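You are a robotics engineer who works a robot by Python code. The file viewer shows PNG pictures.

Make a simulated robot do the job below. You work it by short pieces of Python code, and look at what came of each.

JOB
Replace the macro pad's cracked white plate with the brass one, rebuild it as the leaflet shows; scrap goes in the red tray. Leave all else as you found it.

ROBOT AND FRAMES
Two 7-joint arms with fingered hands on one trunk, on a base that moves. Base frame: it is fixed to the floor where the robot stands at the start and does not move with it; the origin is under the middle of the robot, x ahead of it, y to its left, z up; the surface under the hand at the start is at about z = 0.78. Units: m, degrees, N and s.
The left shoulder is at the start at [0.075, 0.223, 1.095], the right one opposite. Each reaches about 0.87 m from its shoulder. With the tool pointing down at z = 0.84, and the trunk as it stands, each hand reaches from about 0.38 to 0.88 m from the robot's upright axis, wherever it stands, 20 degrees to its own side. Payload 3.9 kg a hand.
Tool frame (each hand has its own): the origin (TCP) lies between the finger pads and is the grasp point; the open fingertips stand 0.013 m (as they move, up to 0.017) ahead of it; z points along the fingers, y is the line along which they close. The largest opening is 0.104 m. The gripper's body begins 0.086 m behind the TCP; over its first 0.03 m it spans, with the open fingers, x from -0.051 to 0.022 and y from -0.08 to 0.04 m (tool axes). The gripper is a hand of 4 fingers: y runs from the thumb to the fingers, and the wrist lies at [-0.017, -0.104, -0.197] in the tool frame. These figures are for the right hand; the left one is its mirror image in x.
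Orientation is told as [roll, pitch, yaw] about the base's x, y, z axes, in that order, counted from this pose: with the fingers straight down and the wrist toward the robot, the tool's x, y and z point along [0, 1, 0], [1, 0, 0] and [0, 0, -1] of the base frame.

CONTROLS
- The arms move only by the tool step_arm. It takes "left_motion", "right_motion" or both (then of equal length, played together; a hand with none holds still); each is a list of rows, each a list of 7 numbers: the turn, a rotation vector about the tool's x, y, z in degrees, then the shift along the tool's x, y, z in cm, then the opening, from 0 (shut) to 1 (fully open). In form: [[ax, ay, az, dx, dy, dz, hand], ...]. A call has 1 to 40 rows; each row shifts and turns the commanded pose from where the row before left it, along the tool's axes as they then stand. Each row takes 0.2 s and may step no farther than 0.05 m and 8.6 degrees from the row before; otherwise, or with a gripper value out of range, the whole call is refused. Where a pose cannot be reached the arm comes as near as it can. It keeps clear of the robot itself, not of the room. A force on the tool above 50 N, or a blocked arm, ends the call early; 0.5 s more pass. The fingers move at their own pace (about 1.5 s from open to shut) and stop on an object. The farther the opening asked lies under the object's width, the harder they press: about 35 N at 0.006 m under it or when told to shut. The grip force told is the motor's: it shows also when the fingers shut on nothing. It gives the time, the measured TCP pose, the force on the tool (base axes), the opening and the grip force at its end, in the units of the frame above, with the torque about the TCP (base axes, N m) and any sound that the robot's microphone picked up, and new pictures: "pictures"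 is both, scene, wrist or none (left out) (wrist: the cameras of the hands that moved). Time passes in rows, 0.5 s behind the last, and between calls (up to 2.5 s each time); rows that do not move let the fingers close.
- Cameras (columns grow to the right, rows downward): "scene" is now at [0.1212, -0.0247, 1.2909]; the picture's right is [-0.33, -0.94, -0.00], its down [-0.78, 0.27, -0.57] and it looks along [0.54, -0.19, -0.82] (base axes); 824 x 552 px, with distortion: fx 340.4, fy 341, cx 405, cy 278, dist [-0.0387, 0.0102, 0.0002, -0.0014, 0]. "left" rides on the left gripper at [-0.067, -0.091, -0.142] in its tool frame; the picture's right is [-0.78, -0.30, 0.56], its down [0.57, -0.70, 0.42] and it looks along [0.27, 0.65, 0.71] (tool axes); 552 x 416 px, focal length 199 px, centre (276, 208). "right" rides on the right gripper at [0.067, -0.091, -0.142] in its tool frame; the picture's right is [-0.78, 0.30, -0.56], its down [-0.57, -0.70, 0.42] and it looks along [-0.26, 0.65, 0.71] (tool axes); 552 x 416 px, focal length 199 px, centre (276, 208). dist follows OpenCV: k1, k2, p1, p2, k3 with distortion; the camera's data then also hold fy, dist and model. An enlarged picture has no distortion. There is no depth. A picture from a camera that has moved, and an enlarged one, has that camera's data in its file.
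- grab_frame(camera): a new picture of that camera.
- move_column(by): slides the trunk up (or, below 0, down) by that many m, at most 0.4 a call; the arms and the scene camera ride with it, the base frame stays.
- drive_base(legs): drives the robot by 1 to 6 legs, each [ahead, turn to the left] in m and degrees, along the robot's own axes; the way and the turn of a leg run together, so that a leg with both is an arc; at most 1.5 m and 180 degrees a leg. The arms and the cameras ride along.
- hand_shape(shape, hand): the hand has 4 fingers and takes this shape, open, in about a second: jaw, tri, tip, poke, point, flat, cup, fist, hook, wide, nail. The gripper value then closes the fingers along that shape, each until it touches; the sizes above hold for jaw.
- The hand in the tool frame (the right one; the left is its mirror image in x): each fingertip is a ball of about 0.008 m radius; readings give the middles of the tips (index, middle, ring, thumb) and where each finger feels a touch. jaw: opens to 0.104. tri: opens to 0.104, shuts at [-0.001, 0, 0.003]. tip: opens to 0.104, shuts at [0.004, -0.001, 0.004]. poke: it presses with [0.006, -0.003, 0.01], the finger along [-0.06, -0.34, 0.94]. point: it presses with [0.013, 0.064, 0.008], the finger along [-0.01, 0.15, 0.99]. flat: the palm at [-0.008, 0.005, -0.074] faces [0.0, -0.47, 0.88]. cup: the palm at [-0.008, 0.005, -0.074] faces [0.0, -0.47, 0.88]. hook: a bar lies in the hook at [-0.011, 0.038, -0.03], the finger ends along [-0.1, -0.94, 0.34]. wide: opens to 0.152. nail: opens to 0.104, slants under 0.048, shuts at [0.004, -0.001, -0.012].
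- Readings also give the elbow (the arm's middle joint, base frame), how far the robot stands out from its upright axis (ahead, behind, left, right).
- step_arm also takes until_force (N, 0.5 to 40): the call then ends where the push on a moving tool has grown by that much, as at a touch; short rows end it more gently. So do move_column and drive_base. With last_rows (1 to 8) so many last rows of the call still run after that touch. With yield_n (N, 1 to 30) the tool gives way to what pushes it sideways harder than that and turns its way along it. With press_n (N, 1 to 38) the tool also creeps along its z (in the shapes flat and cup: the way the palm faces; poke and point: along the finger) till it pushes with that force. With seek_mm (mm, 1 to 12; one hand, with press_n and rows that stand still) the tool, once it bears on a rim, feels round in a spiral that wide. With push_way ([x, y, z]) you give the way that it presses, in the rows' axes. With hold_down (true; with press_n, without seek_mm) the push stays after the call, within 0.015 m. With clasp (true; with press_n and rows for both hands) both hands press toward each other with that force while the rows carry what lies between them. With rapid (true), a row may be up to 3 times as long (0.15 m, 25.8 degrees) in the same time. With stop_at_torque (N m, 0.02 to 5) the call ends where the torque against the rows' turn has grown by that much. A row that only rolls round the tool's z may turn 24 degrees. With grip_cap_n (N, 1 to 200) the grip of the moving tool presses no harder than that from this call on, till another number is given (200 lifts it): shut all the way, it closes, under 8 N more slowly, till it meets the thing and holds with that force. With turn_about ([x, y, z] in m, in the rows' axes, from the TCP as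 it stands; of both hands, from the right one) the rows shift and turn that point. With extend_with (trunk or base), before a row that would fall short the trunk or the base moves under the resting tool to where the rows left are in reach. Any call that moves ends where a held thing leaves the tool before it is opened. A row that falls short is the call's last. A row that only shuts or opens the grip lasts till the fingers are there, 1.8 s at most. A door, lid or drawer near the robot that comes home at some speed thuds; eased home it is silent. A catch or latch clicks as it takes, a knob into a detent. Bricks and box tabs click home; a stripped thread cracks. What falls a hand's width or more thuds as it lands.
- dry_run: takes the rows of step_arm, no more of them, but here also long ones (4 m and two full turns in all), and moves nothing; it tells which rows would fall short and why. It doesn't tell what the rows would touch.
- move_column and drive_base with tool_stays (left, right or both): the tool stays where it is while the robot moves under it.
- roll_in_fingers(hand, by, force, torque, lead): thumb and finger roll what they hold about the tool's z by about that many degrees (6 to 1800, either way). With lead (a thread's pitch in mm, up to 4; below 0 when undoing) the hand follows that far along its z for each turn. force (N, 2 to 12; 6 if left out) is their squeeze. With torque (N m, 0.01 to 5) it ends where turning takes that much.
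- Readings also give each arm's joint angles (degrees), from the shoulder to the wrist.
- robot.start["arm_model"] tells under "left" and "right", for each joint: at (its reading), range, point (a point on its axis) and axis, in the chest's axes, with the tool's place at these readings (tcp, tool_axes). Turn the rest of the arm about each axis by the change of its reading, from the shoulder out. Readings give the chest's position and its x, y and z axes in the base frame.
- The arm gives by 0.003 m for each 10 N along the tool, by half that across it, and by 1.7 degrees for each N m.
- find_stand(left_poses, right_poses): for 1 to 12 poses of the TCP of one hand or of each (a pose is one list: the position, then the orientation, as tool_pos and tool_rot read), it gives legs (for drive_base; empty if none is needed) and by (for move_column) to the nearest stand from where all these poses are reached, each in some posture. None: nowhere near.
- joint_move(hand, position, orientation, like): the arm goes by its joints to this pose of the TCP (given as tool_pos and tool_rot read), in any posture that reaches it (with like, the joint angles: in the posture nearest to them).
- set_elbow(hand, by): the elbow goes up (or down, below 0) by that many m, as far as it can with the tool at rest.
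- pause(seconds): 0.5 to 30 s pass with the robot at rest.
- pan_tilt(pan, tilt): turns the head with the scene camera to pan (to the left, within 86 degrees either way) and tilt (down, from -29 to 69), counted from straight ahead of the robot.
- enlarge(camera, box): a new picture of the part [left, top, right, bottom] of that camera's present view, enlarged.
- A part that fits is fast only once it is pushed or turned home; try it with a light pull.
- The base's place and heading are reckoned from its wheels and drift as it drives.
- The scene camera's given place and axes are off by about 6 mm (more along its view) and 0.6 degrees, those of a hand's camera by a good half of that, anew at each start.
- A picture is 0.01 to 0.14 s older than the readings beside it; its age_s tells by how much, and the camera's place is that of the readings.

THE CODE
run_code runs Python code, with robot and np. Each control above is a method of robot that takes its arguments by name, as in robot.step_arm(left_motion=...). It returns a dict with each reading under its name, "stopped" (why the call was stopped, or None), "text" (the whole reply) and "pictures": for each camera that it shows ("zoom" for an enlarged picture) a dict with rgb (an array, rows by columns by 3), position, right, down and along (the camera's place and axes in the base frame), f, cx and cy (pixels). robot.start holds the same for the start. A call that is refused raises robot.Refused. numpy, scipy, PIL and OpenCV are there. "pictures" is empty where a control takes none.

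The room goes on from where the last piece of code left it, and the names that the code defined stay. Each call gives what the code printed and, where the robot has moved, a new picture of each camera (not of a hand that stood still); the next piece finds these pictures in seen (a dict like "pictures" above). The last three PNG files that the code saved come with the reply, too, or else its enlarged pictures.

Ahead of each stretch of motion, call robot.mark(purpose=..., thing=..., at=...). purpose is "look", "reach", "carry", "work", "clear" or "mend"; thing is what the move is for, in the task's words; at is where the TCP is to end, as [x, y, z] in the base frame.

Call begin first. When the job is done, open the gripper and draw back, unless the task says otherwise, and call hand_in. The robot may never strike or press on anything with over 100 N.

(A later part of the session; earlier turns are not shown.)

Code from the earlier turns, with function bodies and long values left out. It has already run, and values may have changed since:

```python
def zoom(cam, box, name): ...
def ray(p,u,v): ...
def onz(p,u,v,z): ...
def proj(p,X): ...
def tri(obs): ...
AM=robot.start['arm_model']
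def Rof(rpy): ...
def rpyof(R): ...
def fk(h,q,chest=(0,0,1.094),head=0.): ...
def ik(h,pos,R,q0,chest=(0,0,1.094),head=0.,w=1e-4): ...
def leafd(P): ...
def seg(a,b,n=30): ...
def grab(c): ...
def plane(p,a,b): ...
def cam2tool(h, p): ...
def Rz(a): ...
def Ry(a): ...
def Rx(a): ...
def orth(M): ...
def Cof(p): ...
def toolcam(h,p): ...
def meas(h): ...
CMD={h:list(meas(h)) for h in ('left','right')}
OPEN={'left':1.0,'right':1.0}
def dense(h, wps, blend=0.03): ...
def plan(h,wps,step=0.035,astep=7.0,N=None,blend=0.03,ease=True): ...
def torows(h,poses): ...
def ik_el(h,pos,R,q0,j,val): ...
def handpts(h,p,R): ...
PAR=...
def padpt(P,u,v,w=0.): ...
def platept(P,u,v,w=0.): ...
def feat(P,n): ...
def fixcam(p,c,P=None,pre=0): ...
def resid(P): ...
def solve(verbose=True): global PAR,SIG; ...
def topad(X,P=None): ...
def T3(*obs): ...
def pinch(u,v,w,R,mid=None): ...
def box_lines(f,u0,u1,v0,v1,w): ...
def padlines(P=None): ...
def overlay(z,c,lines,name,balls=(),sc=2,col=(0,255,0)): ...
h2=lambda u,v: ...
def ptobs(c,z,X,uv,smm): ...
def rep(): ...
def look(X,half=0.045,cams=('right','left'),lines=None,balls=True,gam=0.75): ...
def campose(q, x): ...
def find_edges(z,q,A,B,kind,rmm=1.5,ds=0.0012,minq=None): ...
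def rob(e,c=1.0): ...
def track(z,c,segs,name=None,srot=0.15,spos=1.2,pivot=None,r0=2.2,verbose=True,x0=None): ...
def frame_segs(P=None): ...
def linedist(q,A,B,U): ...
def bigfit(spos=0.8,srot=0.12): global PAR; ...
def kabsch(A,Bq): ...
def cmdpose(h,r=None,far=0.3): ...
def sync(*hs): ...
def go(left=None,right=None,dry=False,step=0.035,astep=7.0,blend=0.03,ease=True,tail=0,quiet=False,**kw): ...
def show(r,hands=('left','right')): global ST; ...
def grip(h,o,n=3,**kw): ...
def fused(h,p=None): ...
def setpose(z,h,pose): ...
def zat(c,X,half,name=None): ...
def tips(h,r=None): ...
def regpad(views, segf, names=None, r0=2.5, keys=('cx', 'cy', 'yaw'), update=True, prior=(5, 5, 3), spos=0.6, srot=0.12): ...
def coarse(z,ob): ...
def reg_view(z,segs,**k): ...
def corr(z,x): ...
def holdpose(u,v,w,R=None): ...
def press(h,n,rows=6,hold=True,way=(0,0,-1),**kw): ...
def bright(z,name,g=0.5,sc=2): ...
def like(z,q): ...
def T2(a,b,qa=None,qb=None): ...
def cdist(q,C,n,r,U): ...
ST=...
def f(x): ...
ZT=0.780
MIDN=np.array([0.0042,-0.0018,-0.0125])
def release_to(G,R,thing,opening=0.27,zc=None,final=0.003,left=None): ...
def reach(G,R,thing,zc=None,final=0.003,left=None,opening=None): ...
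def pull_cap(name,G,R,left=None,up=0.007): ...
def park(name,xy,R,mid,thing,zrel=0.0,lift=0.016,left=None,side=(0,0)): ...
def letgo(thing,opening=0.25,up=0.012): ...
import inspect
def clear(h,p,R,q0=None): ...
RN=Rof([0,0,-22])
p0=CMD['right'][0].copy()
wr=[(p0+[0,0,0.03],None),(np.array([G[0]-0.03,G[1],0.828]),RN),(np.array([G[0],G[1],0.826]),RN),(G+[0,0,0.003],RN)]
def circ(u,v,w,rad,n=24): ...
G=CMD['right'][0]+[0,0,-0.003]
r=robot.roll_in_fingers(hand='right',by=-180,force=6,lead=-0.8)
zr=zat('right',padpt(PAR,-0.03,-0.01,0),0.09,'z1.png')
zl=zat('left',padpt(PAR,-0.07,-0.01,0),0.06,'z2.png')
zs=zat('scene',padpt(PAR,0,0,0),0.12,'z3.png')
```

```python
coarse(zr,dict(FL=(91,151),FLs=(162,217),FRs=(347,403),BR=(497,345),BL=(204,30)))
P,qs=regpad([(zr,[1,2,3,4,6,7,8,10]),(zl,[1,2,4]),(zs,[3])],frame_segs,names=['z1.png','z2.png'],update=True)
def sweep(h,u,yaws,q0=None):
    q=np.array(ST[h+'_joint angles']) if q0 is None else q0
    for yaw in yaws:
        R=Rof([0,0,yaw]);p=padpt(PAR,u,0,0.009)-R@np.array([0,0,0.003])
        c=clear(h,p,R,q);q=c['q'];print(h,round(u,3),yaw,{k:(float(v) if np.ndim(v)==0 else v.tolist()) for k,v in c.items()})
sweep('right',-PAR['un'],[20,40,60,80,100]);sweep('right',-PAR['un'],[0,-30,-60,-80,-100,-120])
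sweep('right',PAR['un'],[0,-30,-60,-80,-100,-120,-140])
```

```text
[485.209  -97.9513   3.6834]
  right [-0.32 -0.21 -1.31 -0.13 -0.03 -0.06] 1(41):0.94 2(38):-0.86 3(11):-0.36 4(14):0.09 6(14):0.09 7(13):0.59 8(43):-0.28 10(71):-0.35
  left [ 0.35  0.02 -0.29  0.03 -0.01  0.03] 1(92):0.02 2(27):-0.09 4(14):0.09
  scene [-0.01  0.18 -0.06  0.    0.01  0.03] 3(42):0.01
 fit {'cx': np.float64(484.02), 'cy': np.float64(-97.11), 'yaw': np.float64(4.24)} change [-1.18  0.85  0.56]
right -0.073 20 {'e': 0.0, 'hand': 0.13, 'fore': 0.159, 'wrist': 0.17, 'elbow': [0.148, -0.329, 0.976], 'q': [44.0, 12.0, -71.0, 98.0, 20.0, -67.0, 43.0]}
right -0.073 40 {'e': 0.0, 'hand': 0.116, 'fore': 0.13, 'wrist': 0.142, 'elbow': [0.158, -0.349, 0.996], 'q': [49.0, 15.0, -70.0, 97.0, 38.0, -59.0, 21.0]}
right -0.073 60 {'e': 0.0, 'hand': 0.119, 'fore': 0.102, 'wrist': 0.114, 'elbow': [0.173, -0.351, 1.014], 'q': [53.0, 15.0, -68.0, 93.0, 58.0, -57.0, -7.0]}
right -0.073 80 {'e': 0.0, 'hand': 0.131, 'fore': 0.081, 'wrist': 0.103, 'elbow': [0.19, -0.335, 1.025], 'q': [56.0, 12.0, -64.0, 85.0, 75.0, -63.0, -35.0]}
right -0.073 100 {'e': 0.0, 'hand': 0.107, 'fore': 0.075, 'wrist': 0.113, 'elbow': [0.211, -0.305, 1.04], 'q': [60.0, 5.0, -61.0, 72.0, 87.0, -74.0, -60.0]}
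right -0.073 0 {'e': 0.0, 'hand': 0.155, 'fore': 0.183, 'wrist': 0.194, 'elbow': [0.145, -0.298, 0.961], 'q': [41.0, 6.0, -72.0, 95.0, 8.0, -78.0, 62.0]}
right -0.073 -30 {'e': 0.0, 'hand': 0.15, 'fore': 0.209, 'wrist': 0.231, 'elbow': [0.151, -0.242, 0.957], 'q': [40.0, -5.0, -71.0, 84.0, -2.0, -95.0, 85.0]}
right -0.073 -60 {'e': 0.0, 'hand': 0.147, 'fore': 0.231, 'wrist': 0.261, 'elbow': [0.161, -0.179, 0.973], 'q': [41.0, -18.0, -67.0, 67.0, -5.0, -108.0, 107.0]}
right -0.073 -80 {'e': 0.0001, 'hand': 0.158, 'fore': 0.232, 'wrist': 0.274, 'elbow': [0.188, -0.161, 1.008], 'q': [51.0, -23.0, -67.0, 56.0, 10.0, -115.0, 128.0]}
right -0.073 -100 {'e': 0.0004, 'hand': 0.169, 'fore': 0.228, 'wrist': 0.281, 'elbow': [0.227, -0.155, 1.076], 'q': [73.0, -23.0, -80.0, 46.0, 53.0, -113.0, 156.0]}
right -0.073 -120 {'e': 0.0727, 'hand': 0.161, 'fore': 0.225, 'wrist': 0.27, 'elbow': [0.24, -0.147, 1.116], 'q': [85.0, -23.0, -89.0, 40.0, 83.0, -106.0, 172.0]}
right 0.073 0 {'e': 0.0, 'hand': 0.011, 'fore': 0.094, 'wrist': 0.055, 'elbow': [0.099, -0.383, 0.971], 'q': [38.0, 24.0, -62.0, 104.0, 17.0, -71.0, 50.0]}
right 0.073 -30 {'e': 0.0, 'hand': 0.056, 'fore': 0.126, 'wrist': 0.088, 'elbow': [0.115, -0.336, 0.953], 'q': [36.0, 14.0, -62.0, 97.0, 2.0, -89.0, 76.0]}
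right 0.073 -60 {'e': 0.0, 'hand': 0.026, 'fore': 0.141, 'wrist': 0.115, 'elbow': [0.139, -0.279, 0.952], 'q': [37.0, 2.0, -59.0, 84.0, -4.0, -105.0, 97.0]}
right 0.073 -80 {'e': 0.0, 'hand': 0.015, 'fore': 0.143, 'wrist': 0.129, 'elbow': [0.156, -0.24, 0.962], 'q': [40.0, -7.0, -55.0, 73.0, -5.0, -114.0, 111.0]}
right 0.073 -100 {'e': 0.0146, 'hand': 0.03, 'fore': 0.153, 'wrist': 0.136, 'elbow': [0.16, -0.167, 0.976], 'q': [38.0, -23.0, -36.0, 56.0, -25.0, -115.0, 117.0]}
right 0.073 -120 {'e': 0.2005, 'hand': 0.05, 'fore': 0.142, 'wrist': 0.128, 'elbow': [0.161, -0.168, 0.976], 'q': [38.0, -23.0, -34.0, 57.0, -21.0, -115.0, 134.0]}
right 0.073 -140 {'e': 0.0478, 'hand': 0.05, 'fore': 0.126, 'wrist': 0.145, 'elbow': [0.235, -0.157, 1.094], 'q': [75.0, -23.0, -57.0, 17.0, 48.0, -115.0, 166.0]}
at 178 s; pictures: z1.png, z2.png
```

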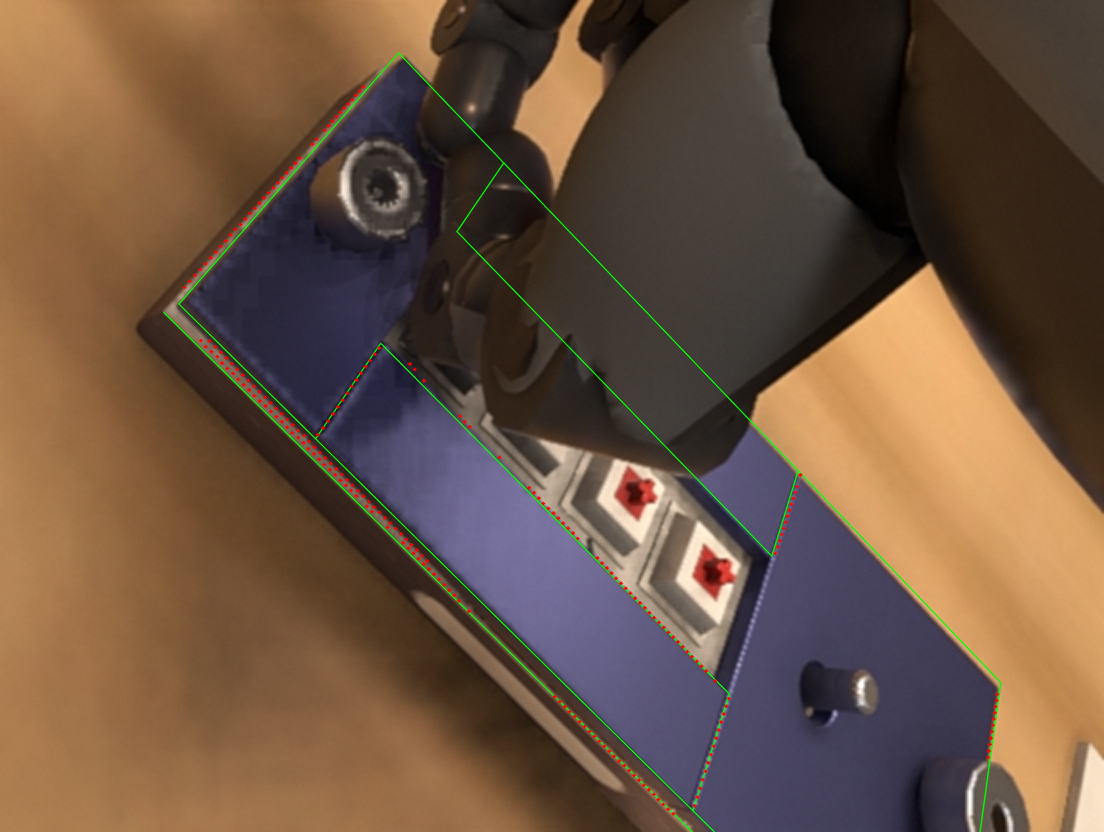

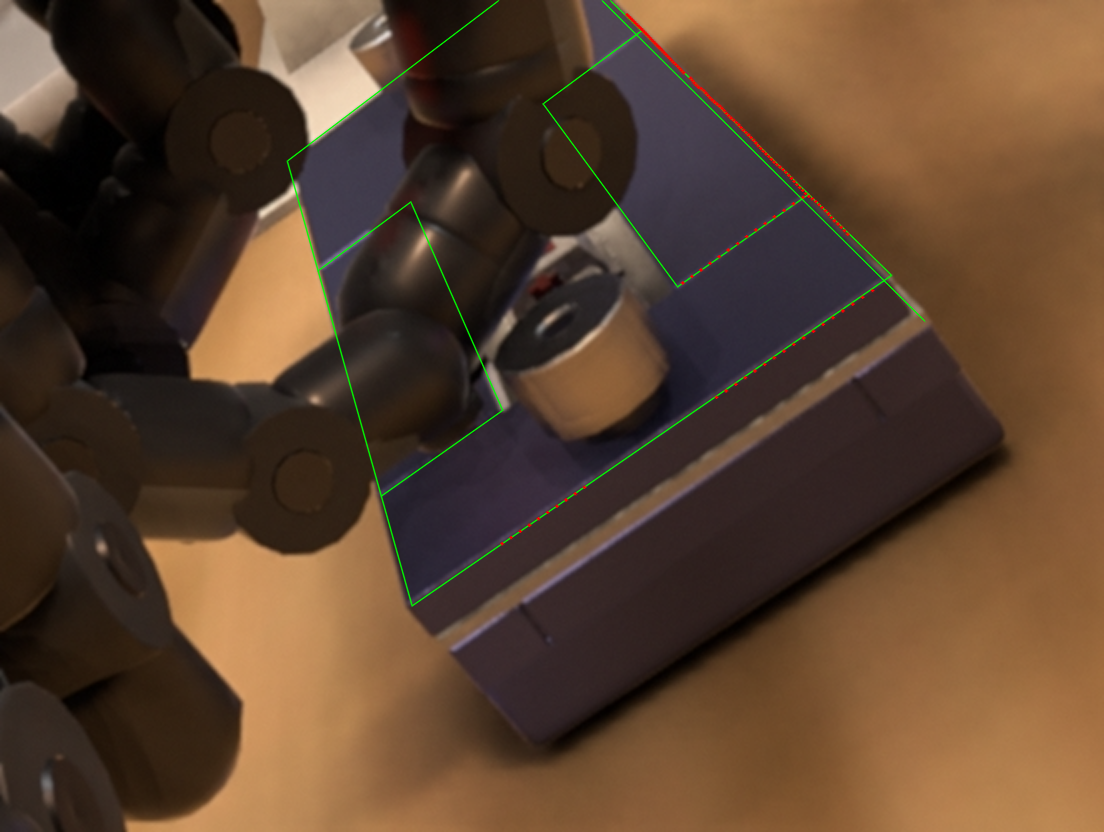

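```python
q0=np.array([25,10,70,95,0,-85,-70.])
sweep('left',PAR['un'],[-20,0,20,40,60],q0);sweep('left',PAR['un'],[-20,-40,-60,-80,-100,-120,-140,-160],q0)
sweep('left',-PAR['un'],[-20,0,20,40,60],q0);sweep('left',-PAR['un'],[-20,-40,-60,-80,-100,-120,-140,-160],q0)
print(ST["right joints allow a turn about the tool's z of"] if "right joints allow a turn about the tool's z of" in ST else None)
```

```text
left 0.073 -20 {'e': 0.0001, 'hand': 0.066, 'fore': 0.134, 'wrist': 0.104, 'elbow': [0.115, 0.052, 0.913], 'q': [-2.0, -23.0, -21.0, 104.0, -35.0, -74.0, 19.0]}
left 0.073 0 {'e': 0.0, 'hand': 0.044, 'fore': 0.114, 'wrist': 0.084, 'elbow': [0.123, 0.046, 0.914], 'q': [1.0, -23.0, -23.0, 98.0, -47.0, -80.0, 43.0]}
left 0.073 20 {'e': 0.0, 'hand': 0.017, 'fore': 0.092, 'wrist': 0.062, 'elbow': [0.144, 0.035, 0.918], 'q': [7.0, -23.0, -23.0, 90.0, -53.0, -90.0, 65.0]}
left 0.073 40 {'e': 0.0, 'hand': 0.007, 'fore': 0.071, 'wrist': 0.039, 'elbow': [0.171, 0.019, 0.928], 'q': [15.0, -23.0, -21.0, 81.0, -53.0, -103.0, 85.0]}
left 0.073 60 {'e': 0.0, 'hand': 0.019, 'fore': 0.048, 'wrist': 0.016, 'elbow': [0.201, 0.001, 0.943], 'q': [24.0, -23.0, -17.0, 72.0, -49.0, -114.0, 105.0]}
left 0.073 -20 {'e': 0.0001, 'hand': 0.066, 'fore': 0.134, 'wrist': 0.104, 'elbow': [0.115, 0.052, 0.913], 'q': [-2.0, -23.0, -21.0, 104.0, -35.0, -74.0, 19.0]}
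left 0.073 -40 {'e': 0.0, 'hand': 0.078, 'fore': 0.151, 'wrist': 0.12, 'elbow': [0.136, 0.074, 0.902], 'q': [1.0, -17.0, -19.0, 108.0, -17.0, -77.0, -1.0]}
left 0.073 -60 {'e': 0.0, 'hand': 0.064, 'fore': 0.163, 'wrist': 0.132, 'elbow': [0.166, 0.09, 0.896], 'q': [5.0, -11.0, -15.0, 110.0, 2.0, -82.0, -19.0]}
left 0.073 -80 {'e': 0.0, 'hand': 0.052, 'fore': 0.169, 'wrist': 0.139, 'elbow': [0.202, 0.1, 0.898], 'q': [10.0, -6.0, -11.0, 108.0, 19.0, -89.0, -35.0]}
left 0.073 -100 {'e': 0.0, 'hand': 0.044, 'fore': 0.168, 'wrist': 0.141, 'elbow': [0.239, 0.104, 0.906], 'q': [16.0, -2.0, -9.0, 103.0, 33.0, -96.0, -50.0]}
left 0.073 -120 {'e': 0.0, 'hand': 0.045, 'fore': 0.161, 'wrist': 0.137, 'elbow': [0.275, 0.101, 0.92], 'q': [23.0, 2.0, -8.0, 95.0, 44.0, -104.0, -64.0]}
left 0.073 -140 {'e': 0.0, 'hand': 0.049, 'fore': 0.148, 'wrist': 0.129, 'elbow': [0.307, 0.093, 0.939], 'q': [30.0, 4.0, -10.0, 87.0, 52.0, -111.0, -78.0]}
left 0.073 -160 {'e': 0.0, 'hand': 0.03, 'fore': 0.131, 'wrist': 0.118, 'elbow': [0.342, 0.091, 0.964], 'q': [37.0, 9.0, -17.0, 78.0, 61.0, -115.0, -91.0]}
left -0.073 -20 {'e': 0.0001, 'hand': 0.187, 'fore': 0.272, 'wrist': 0.249, 'elbow': [0.06, 0.082, 0.913], 'q': [-17.0, -23.0, -13.0, 126.0, -25.0, -75.0, -2.0]}
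left -0.073 0 {'e': 0.0, 'hand': 0.149, 'fore': 0.242, 'wrist': 0.227, 'elbow': [0.056, 0.081, 0.915], 'q': [-18.0, -23.0, -18.0, 121.0, -42.0, -74.0, 23.0]}
left -0.073 20 {'e': 0.0, 'hand': 0.116, 'fore': 0.209, 'wrist': 0.203, 'elbow': [0.068, 0.075, 0.913], 'q': [-14.0, -23.0, -19.0, 115.0, -54.0, -81.0, 47.0]}
left -0.073 40 {'e': 0.0, 'hand': 0.097, 'fore': 0.173, 'wrist': 0.173, 'elbow': [0.093, 0.065, 0.911], 'q': [-8.0, -23.0, -17.0, 108.0, -60.0, -93.0, 67.0]}
left -0.073 60 {'e': 0.0, 'hand': 0.102, 'fore': 0.139, 'wrist': 0.139, 'elbow': [0.124, 0.051, 0.912], 'q': [0.0, -23.0, -14.0, 100.0, -61.0, -105.0, 85.0]}
left -0.073 -20 {'e': 0.0001, 'hand': 0.187, 'fore': 0.272, 'wrist': 0.249, 'elbow': [0.06, 0.082, 0.913], 'q': [-17.0, -23.0, -13.0, 126.0, -25.0, -75.0, -2.0]}
left -0.073 -40 {'e': 0.0, 'hand': 0.177, 'fore': 0.294, 'wrist': 0.266, 'elbow': [0.087, 0.114, 0.897], 'q': [-13.0, -15.0, -8.0, 128.0, -5.0, -82.0, -19.0]}
left -0.073 -60 {'e': 0.0, 'hand': 0.169, 'fore': 0.309, 'wrist': 0.277, 'elbow': [0.121, 0.138, 0.888], 'q': [-8.0, -8.0, -2.0, 128.0, 13.0, -90.0, -34.0]}
left -0.073 -80 {'e': 0.0, 'hand': 0.167, 'fore': 0.314, 'wrist': 0.282, 'elbow': [0.159, 0.154, 0.885], 'q': [-3.0, -2.0, 2.0, 124.0, 28.0, -99.0, -47.0]}
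left -0.073 -100 {'e': 0.0, 'hand': 0.161, 'fore': 0.311, 'wrist': 0.279, 'elbow': [0.197, 0.165, 0.888], 'q': [3.0, 3.0, 4.0, 119.0, 41.0, -107.0, -59.0]}
left -0.073 -120 {'e': 0.0, 'hand': 0.158, 'fore': 0.297, 'wrist': 0.269, 'elbow': [0.234, 0.172, 0.896], 'q': [9.0, 8.0, 3.0, 113.0, 50.0, -115.0, -71.0]}
left -0.073 -140 {'e': 0.0, 'hand': 0.147, 'fore': 0.276, 'wrist': 0.254, 'elbow': [0.284, 0.216, 0.92], 'q': [14.0, 22.0, -6.0, 107.0, 67.0, -115.0, -78.0]}
left -0.073 -160 {'e': 0.0, 'hand': 0.146, 'fore': 0.247, 'wrist': 0.233, 'elbow': [0.331, 0.236, 0.955], 'q': [21.0, 32.0, -17.0, 102.0, 79.0, -115.0, -90.0]}
None
at 178 s; pictures: none, as the robot has not moved
```

```python
R0=Rof([0,0,-55])
NL=padpt(PAR,-PAR['un'],0,0)
MT=np.array([-0.0015,0.0012,0.0035])
H=NL+[0,0,0.009]-R0@MT;H[2]=0.838
p0=CMD['right'][0].copy();pl=CMD['left'][0].copy()
wr=[(p0+[0.001,-0.001,0.016],None),(H,R0)];wl=[(pl+[0,0.10,0.008],None)]
d=go(right=wr,left=wl,dry=True,blend=0.008)
print(d['text'][:300])
robot.mark(purpose='mend',thing='left thumb nut',at=H.tolist())
if 'every row' in d['text']:
    r=go(right=wr,left=wl,blend=0.008)
    r=robot.hand_shape(shape='tri',hand='right');OPEN['right']=1.0;show(r);print(r['right_fingertips'],r['right_joint angles'])
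    zs=look(padpt(PAR,-PAR['un'],0,0.015),0.08,lines=[circ(-PAR['un'],0,PAR['hn'],0.0075)],balls=False)
```

```text
13 every row is in reach
every row is in reach
left fingertips at the last pose, as now bent (base frame): [[0.516, 0.136, 0.841], [0.533, 0.165, 0.88], [0.552, 0.173, 0.885], [0.516, 0.161, 0.875]]
right fingertips at the last pose, as now bent (base frame): [[0.486, -0.02, 0.851], [0.469, -0.027, 0.895], [0.452, -0.036, 0
t=181.3 stopped=None
 left: pos [0.5244, 0.1366, 0.8421] rot [0.1, -32.0, -87.8] F [0.8, 0.3, 0.9] T [0.02, -0.02, 0.04] w 0.0002 gf 0.0 tips [-0.0065, -0.0003, 0.0027] [-0.0062, -0.0034, -0.0395]
 right: pos [0.4786, -0.0216, 0.8377] rot [0.3, -0.1, -55.1] F [-0.1, 0.0, -1.2] T [0.0, -0.03, 0.0] w 0.0 gf 11.8 tips [0.0069, 0.0023, -0.0128] [-0.001, -0.006, -0.014]
  left cmd-aim [-0.  -0.3  0. ] cam-cmd [ 1.1 -1.1 -1.1] read-cmd [ 1.5 -0.9 -1.3] rot cam-cmd [0.03 0.11 0.12]
  right cmd-aim [0.2 0.2 0. ] cam-cmd [-2.3  0.5 -0.3] read-cmd [-0.8  0.4 -0.3] rot cam-cmd [ 0.15 -0.25 -0.17]
t=182.2 stopped=None
 left: pos [0.5243, 0.1363, 0.8422] rot [0.1, -32.0, -87.8] F [-1.4, 0.9, -0.5] T [-0.04, -0.01, -0.03] w 0.0002 gf 0.2 tips [-0.0065, -0.0003, 0.0027] [-0.0062, -0.0034, -0.0395]
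 right: pos [0.4786, -0.0219, 0.8377] rot [0.2, 0.0, -55.0] F [-0.3, 0.4, 0.1] T [0.0, 0.02, 0.0] w 0.0975 gf 0.2 tips [0.0124, 0.0556, 0.0035] [0.0003, -0.0571, 0.0023]
[[0.0124, 0.0556, 0.0035], [-0.0111, 0.0562, 0.0052], [-0.0302, -0.0073, -0.0551], [0.0003, -0.0571, 0.0023]] [56.8, -8.2, -77.0, 78.3, 19.4, -109.6, 116.7]
at 182 s; pictures: scene, right, left, z1.png, z2.png
```

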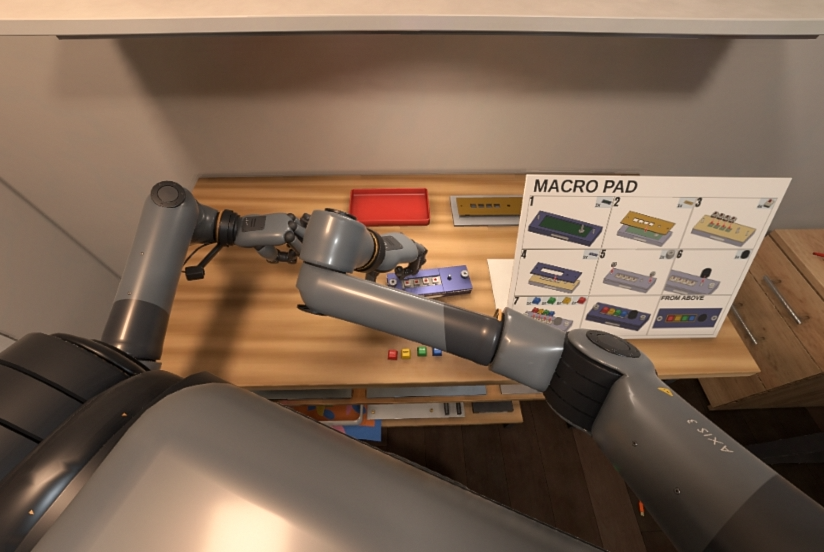

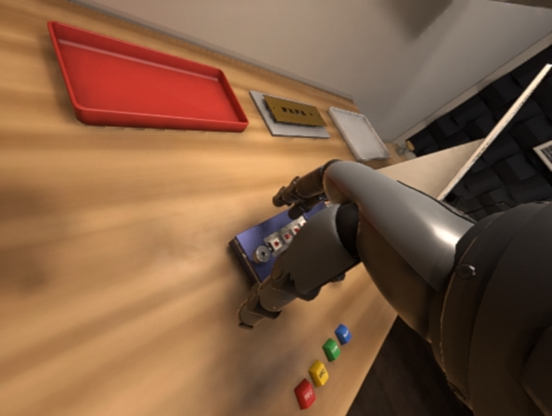

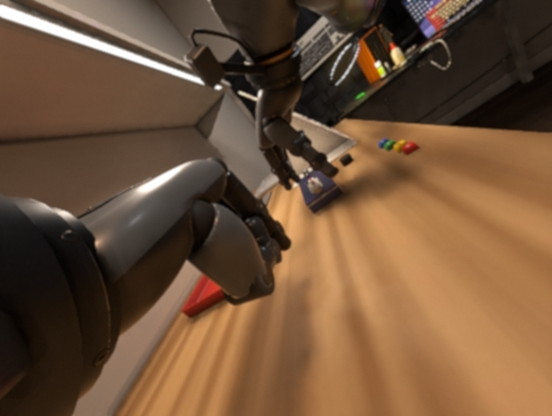

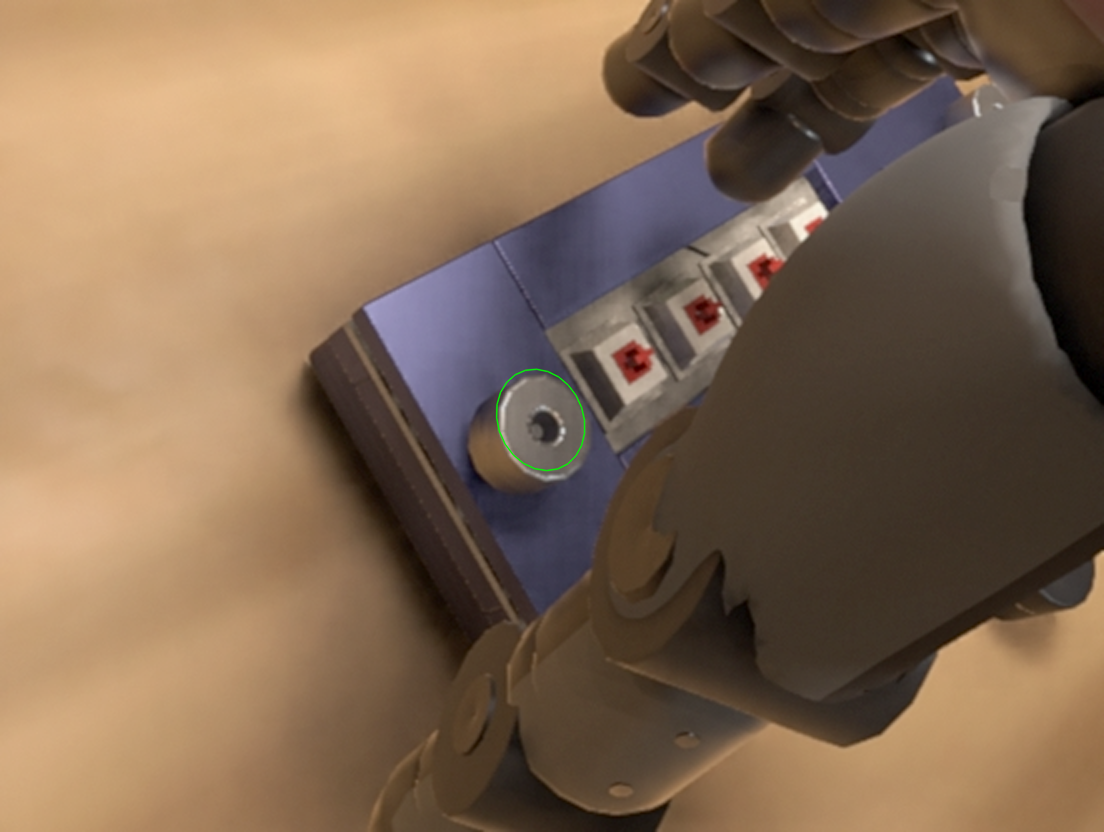

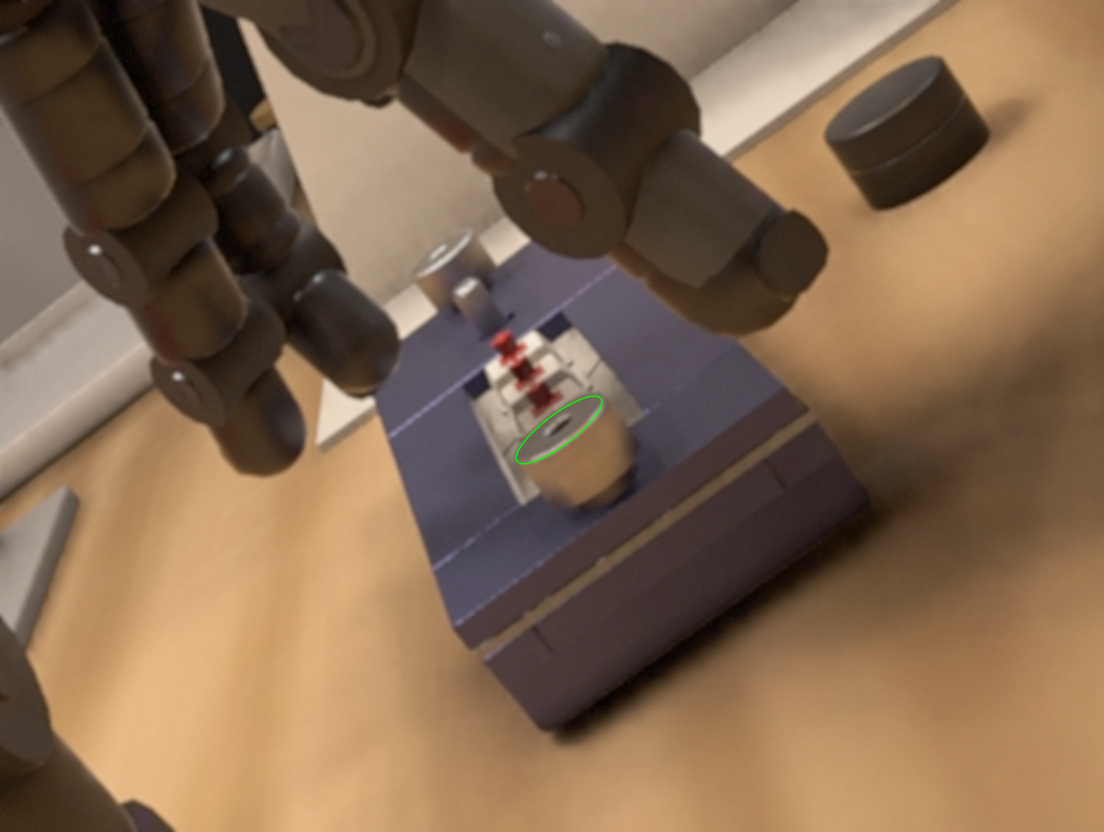

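```python
G=NL+[0,0,0.0098]-R0@MT;print(G)
robot.mark(purpose='reach',thing='left thumb nut',at=G.tolist())
r=go(right=[(G+[0,0,0.012],R0,0.4),(G+[0,0,0.001],R0,0.24)],step=0.008,tail=1)
print(r['right_fingertips'])
t=tips('right');print(topad(t[0]),topad(t[1]),topad(t[3]))
def look3(h,X,half=0.04,cams=('right','left'),lines=None,gam=0.75,ids=(0,1,3)):
    t=tips(h);out=[]
    for i,c in enumerate(cams):
        z=zat(c,X,half,None);out.append(z)
        zz=dict(z);zz['rgb']=((z['rgb']/255.)**gam*255).astype(np.uint8)
        overlay(zz,c,lines or [],f'z{i+1}.png',[t[k] for k in ids],sc=2 if c!='scene' else 1)
    return out
zs=look3('right',padpt(PAR,-PAR['un'],0,0.01),0.04,lines=[circ(-PAR['un'],0,PAR['hn'],0.0075)])
```

```text
[ 0.4791 -0.0222  0.8172]
t=184.3 stopped=None
 right: pos [0.4781, -0.0242, 0.818] rot [0.1, -0.1, -55.0] F [-1.5, 0.5, 0.1] T [0.02, 0.01, -0.03] w 0.0253 gf 0.1 tips [0.0077, 0.0131, 0.0014] [0.0012, -0.0149, 0.0012]
 extra {'right_touch': [None, None, None, [-0.0005, -0.0071, 0.0007]]}
  right cmd-aim [-0.5 -0.2 -0.2] cam-cmd [-0.6 -0.5  1.5] read-cmd [-0.6 -1.8  0. ] rot cam-cmd [ 0.09 -0.16  0.14]
[[0.0077, 0.0131, 0.0014], [-0.0103, 0.0143, 0.0013], [-0.03, -0.0073, -0.0566], [0.0012, -0.0149, 0.0012]]
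[-66.7666  13.1048  12.98  ] [-56.5204  -1.7431  13.0574] [-87.491   -6.8141  13.1431]
at 184 s; pictures: scene, right, z1.png, z2.png
```

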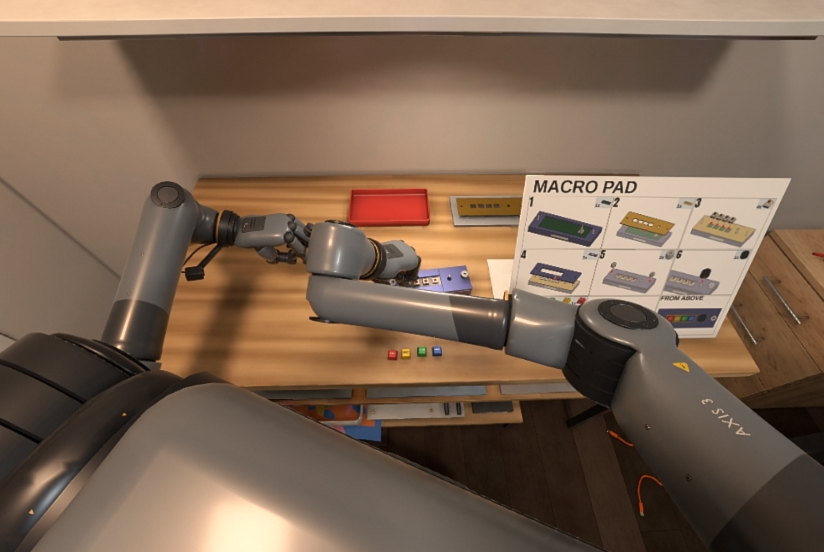

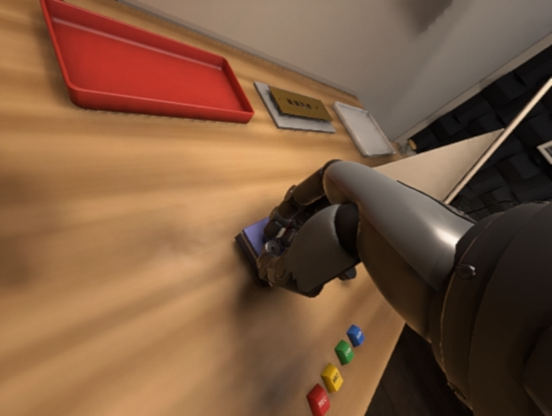

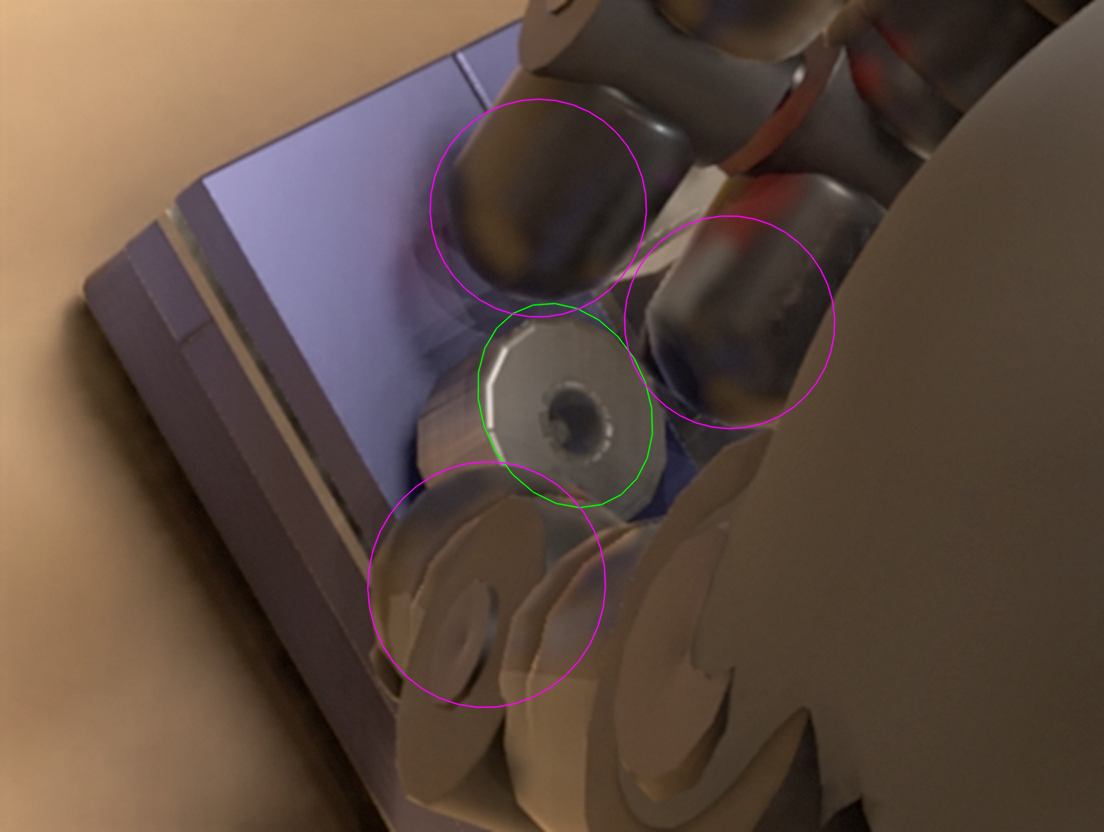

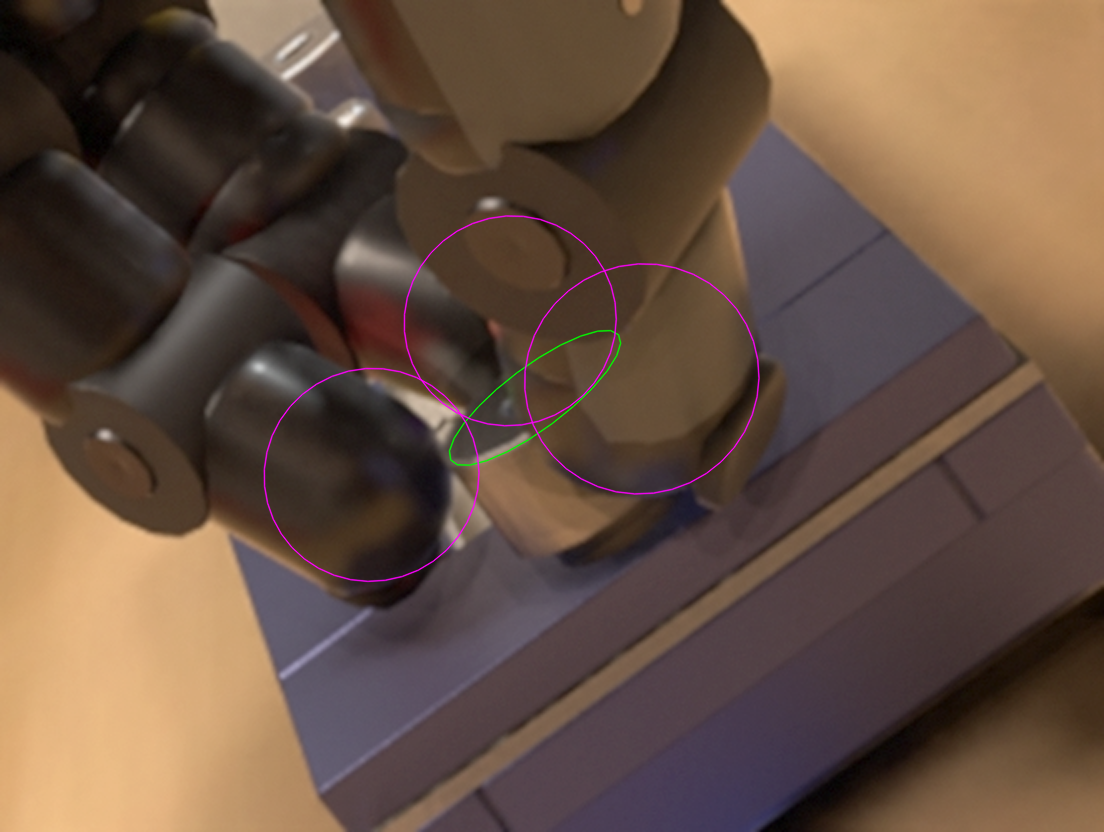

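```python
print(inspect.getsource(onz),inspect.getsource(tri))
p,R=fused('right');q=fixcam(zs[0],'right')
for w in (0.0123,0.0133):
    X=onz(q,np.array([575,421])/2,ZT+w);X=np.ravel(X);print(w,topad(X),(R.T@(X-p))*1000)
print(p,CMD['right'][0],ST['right_elbow'],ST['right_joint angles'],leafd(np.array(ST['right_elbow'])))
# dry run of the stroke
def arc(h,axis_xy,dyaw,dz=0.0,n=None,opening=None,per=8.0):
    p,R=CMD[h];n=n or int(np.ceil(abs(dyaw)/per+1))
    v=np.ones(n);v[0]=0.5;v[-1]=0.5;s=np.cumsum(v)/v.sum();c=np.array([axis_xy[0],axis_xy[1],p[2]])
    o=OPEN[h] if opening is None else opening
    return [(c+Rz(dyaw*t)@(p-c)+[0,0,dz*t],Rz(dyaw*t)@R,o) for t in s]
ps=arc('right',NL,130);d=robot.dry_run(right_motion=torows('right',ps));print(d['text'])
```

```text
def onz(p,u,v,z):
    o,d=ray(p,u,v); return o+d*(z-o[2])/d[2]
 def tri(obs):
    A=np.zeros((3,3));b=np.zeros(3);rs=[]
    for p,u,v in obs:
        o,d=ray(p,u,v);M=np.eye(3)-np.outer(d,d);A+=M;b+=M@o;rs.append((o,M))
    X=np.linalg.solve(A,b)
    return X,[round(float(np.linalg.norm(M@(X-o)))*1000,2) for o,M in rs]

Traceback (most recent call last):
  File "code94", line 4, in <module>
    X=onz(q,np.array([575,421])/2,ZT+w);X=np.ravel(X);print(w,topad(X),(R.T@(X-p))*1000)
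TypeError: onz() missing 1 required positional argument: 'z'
at 184 s; pictures: none, as the robot has not moved
```

```python
for w in (0.0123,0.0133):
    X=onz(q,575/2,421/2,ZT+w);print(w,topad(X),(R.T@(X-p))*1000)
print(p,CMD['right'][0],ST['right_elbow'],ST['right_joint angles'],leafd(np.array(ST['right_elbow'])))
def arc(h,axis_xy,dyaw,dz=0.0,n=None,opening=None,per=8.0):
    p,R=CMD[h];n=n or int(np.ceil(abs(dyaw)/per+1))
    v=np.ones(n);v[0]=0.5;v[-1]=0.5;s=np.cumsum(v)/v.sum();c=np.array([axis_xy[0],axis_xy[1],p[2]])
    o=OPEN[h] if opening is None else opening
    return [(c+Rz(dyaw*t)@(p-c)+[0,0,dz*t],Rz(dyaw*t)@R,o) for t in s]
ps=arc('right',NL,130);d=robot.dry_run(right_motion=torows('right',ps));print(d['text'])
```

```text
0.0123 [-55.1065  -3.2727 -11.6   ] [-12.3704  14.7066  25.9552]
0.0133 [-55.8741  -3.1916 -10.6   ] [-11.9064  14.0897  24.9551]
[ 0.4783 -0.0232  0.8183] [ 0.4787 -0.0224  0.818 ] [0.2251, -0.2473, 1.0464] [65.2, -5.3, -85.4, 79.0, 32.1, -104.3, 125.5] 0.23759376144290018
every row is in reach
right fingertips at the last pose, as now bent (base frame): [[0.473, -0.011, 0.816], [0.492, -0.015, 0.817], [0.505, -0.04, 0.875], [0.473, -0.039, 0.817]]
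at 184 s; pictures: scene
```

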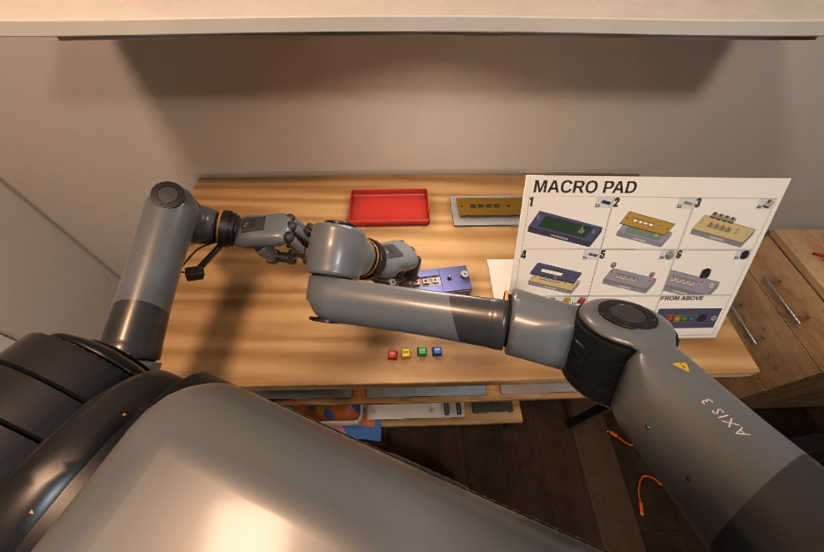

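```python
for w in (0.0123,0.0133):
    X=onz(q,575/2,421/2,PAR['zt']+w);print(w,topad(X),(R.T@(X-p))*1000)
zat('left',padpt(PAR,-PAR['un'],0,0.005),0.025,'z1.png');0
```

```text
0.0123 [-73.4536  -1.3336  12.3   ] [-1.28   -0.0368  2.0549]
0.0133 [-74.2213  -1.2524  13.3   ] [-0.816  -0.6537  1.0549]
at 184 s; pictures: z1.png
```

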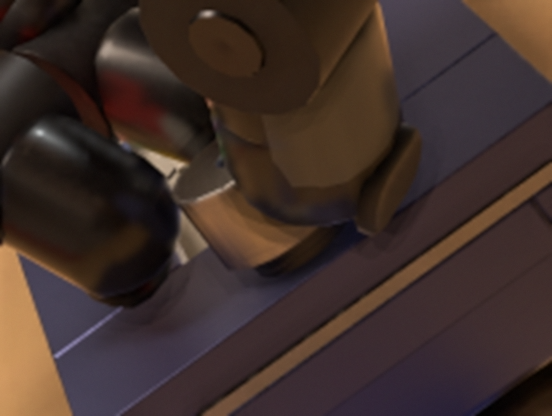

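```python
G=CMD['right'][0]+[0,0,-0.0025]+CMD['right'][1]@np.array([0,-0.0004,0])
robot.mark(purpose='work',thing='left thumb nut',at=G.tolist())
r=go(right=[(G,None)],step=0.003)
r=grip('right',0.0,1,grip_cap_n=8);print(r['right_fingertips'])
zs=look3('right',padpt(PAR,-PAR['un'],0,0.01),0.03,lines=[circ(-PAR['un'],0,PAR['hn'],0.0075)])
```

```text
t=185.4 stopped=None
 right: pos [0.4789, -0.0211, 0.8179] rot [0.3, -0.2, -55.0] F [0.0, 3.6, 3.7] T [-0.1, 0.0, -0.02] w 0.0239 gf 0.1 tips [0.0085, 0.0196, 0.004] [-0.0008, -0.0205, 0.0034]
 extra {'right_touch': [None, [-0.014, 0.0253, 0.0077], None, None]}
  right cmd-aim [0.4 0.5 0.4] cam-cmd [-0.5  0.6  1.5] read-cmd [0.  0.5 2. ] rot cam-cmd [-0.16 -0.33  0.04]
t=187.3 stopped=None
 right: pos [0.479, -0.0234, 0.8169] rot [0.5, -0.4, -55.2] F [0.9, -1.9, 6.9] T [-0.05, -0.12, -0.03] w 0.0056 gf 8.0 tips [0.0076, 0.0089, 0.0035] [-0.0012, -0.0147, 0.0031]
 extra {'left_mean force': [0.06, -0.01, 0.07], 'right_mean force': [0.67, -0.06, 5.27], 'right_touch': [[0.009, 0.0085, 0.0106], [-0.0061, 0.004, 0.0042], None, [-0.001, -0.0095, 0.0031]]}
[[0.0076, 0.0089, 0.0035], [-0.0107, 0.0064, 0.0035], [-0.0302, -0.0067, -0.0601], [-0.0012, -0.0147, 0.0031]]
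at 187 s; pictures: scene, right, z1.png, z2.png
```

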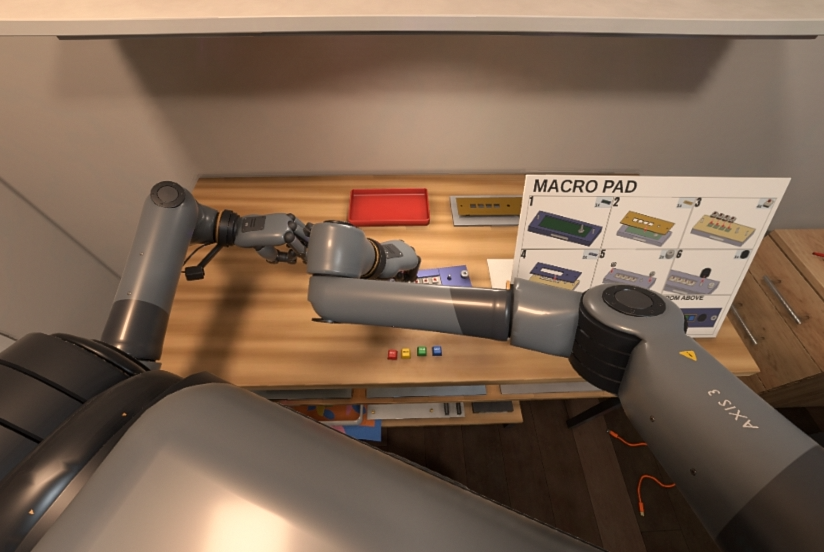

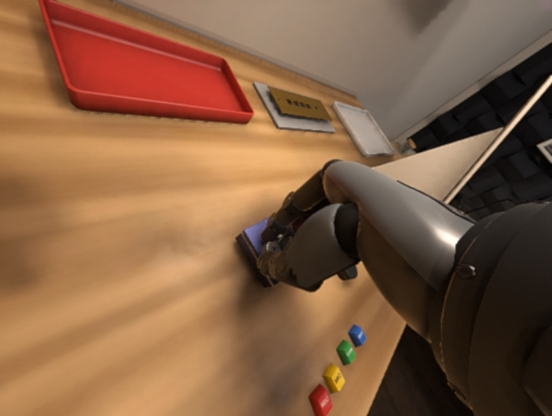

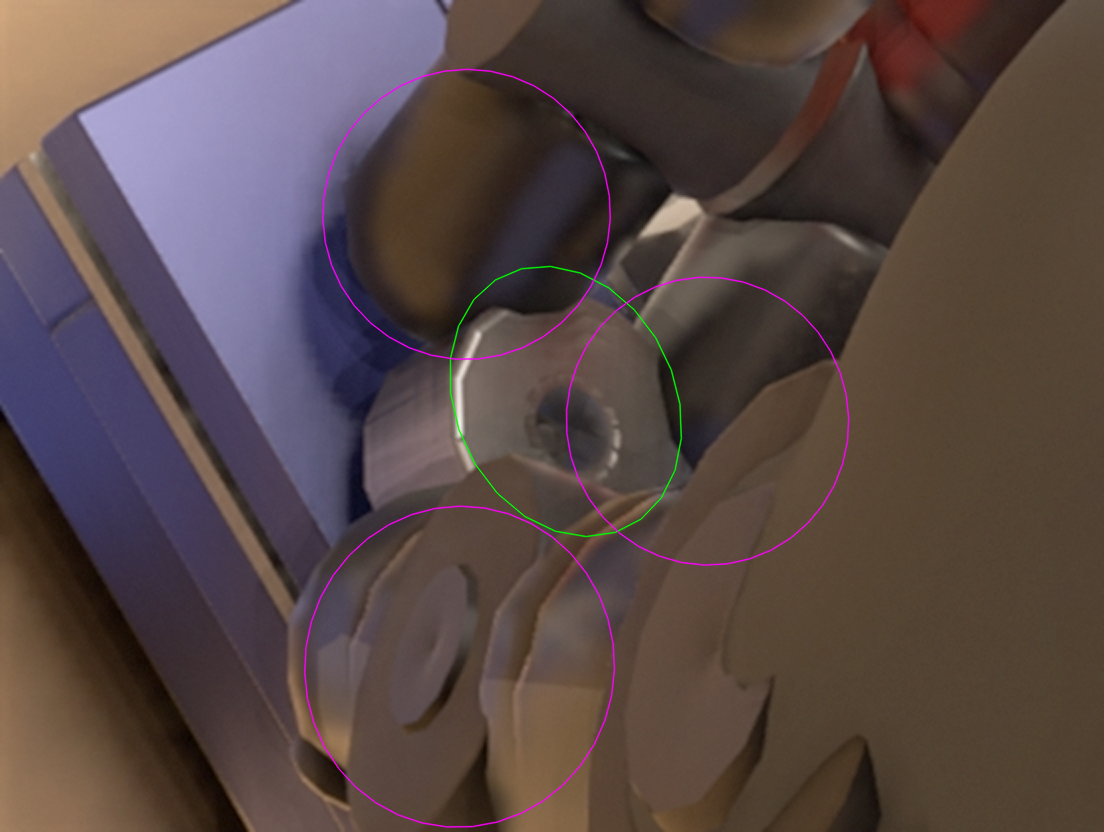

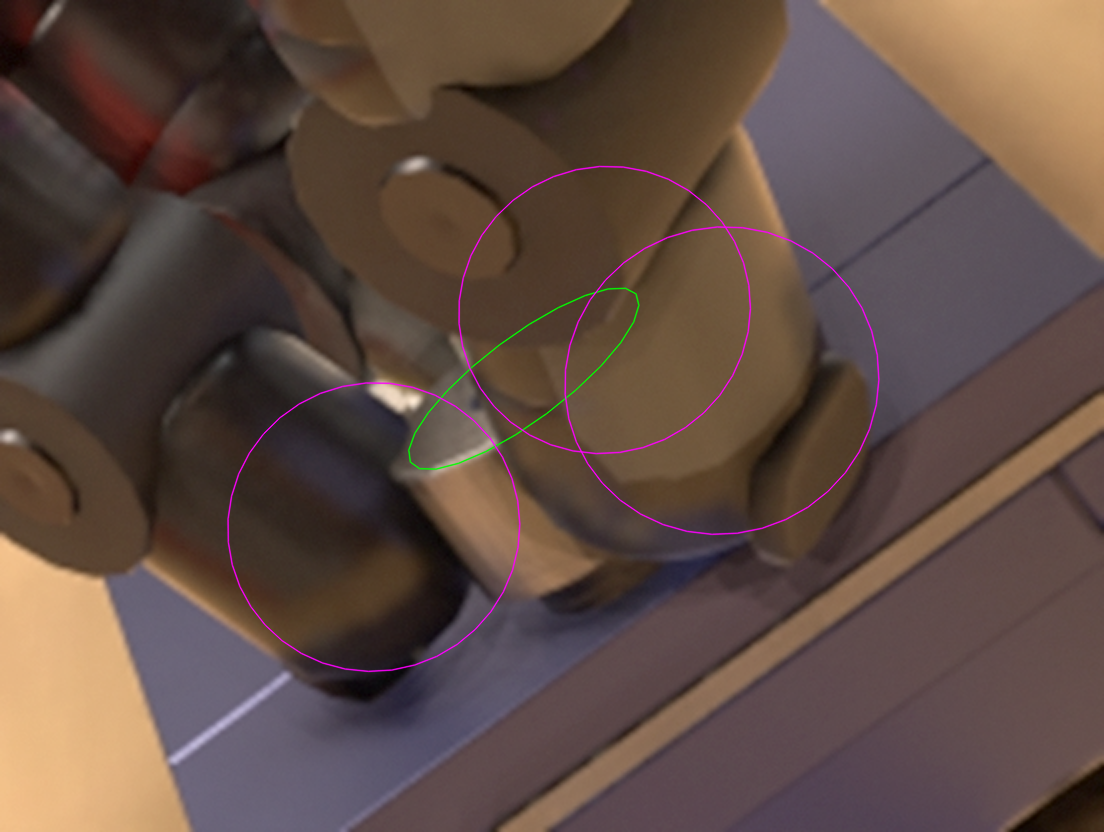

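```python
p,R=fused('right');q=fixcam(zs[0],'right');X=onz(q,577/2,425/2,PAR['zt']+0.0123);nt=R.T@(X-p);print(nt*1000,topad(X))
zprev=zs
sync('right')
def play(h,ps,**kw):
    r=robot.step_arm(**{h+'_motion':torows(h,ps)},**kw);OPEN[h]=ps[-1][2];show(r,(h,));sync(h);return r
ax=CMD['right'][0]+CMD['right'][1]@nt;print(ax,NL)
ps=arc('right',ax,40,dz=0.0002);ps=[(a+[0,0,0.0013],b,c) for a,b,c in ps];ps+= [ps[-1]]*2
r=play('right',ps);print(r['right_fingertips'],r['right_elbow'])
zs=look3('right',padpt(PAR,-PAR['un'],0,0.01),0.03,lines=[circ(-PAR['un'],0,PAR['hn'],0.0075)])
```

```text
[-1.7836 -0.3479  0.6677] [-73.675   -1.4133  12.3   ]
[ 0.4774 -0.0226  0.8147] [ 0.4786 -0.0241  0.8039]
t=189.1 stopped=None
 right: pos [0.4795, -0.0225, 0.8174] rot [-0.2, -0.3, -15.2] F [3.8, -1.5, 2.1] T [-0.01, -0.11, -0.02] w 0.0052 gf 8.4 tips [0.008, 0.0102, 0.005] [-0.0008, -0.0136, 0.0027]
 extra {'left_mean force': [-0.34, -0.72, 0.09], 'right_mean force': [3.02, -1.2, 2.32], 'right_touch': [[0.0063, 0.0081, 0.0081], [-0.0064, 0.0031, 0.0036], None, [-0.0012, -0.0082, 0.0025]]}
[[0.008, 0.0102, 0.005], [-0.0107, 0.0064, 0.0035], [-0.0299, -0.0043, -0.0654], [-0.0008, -0.0136, 0.0027]] [0.2338, -0.3199, 1.0997]
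at 189 s; pictures: scene, right, z1.png, z2.png
```

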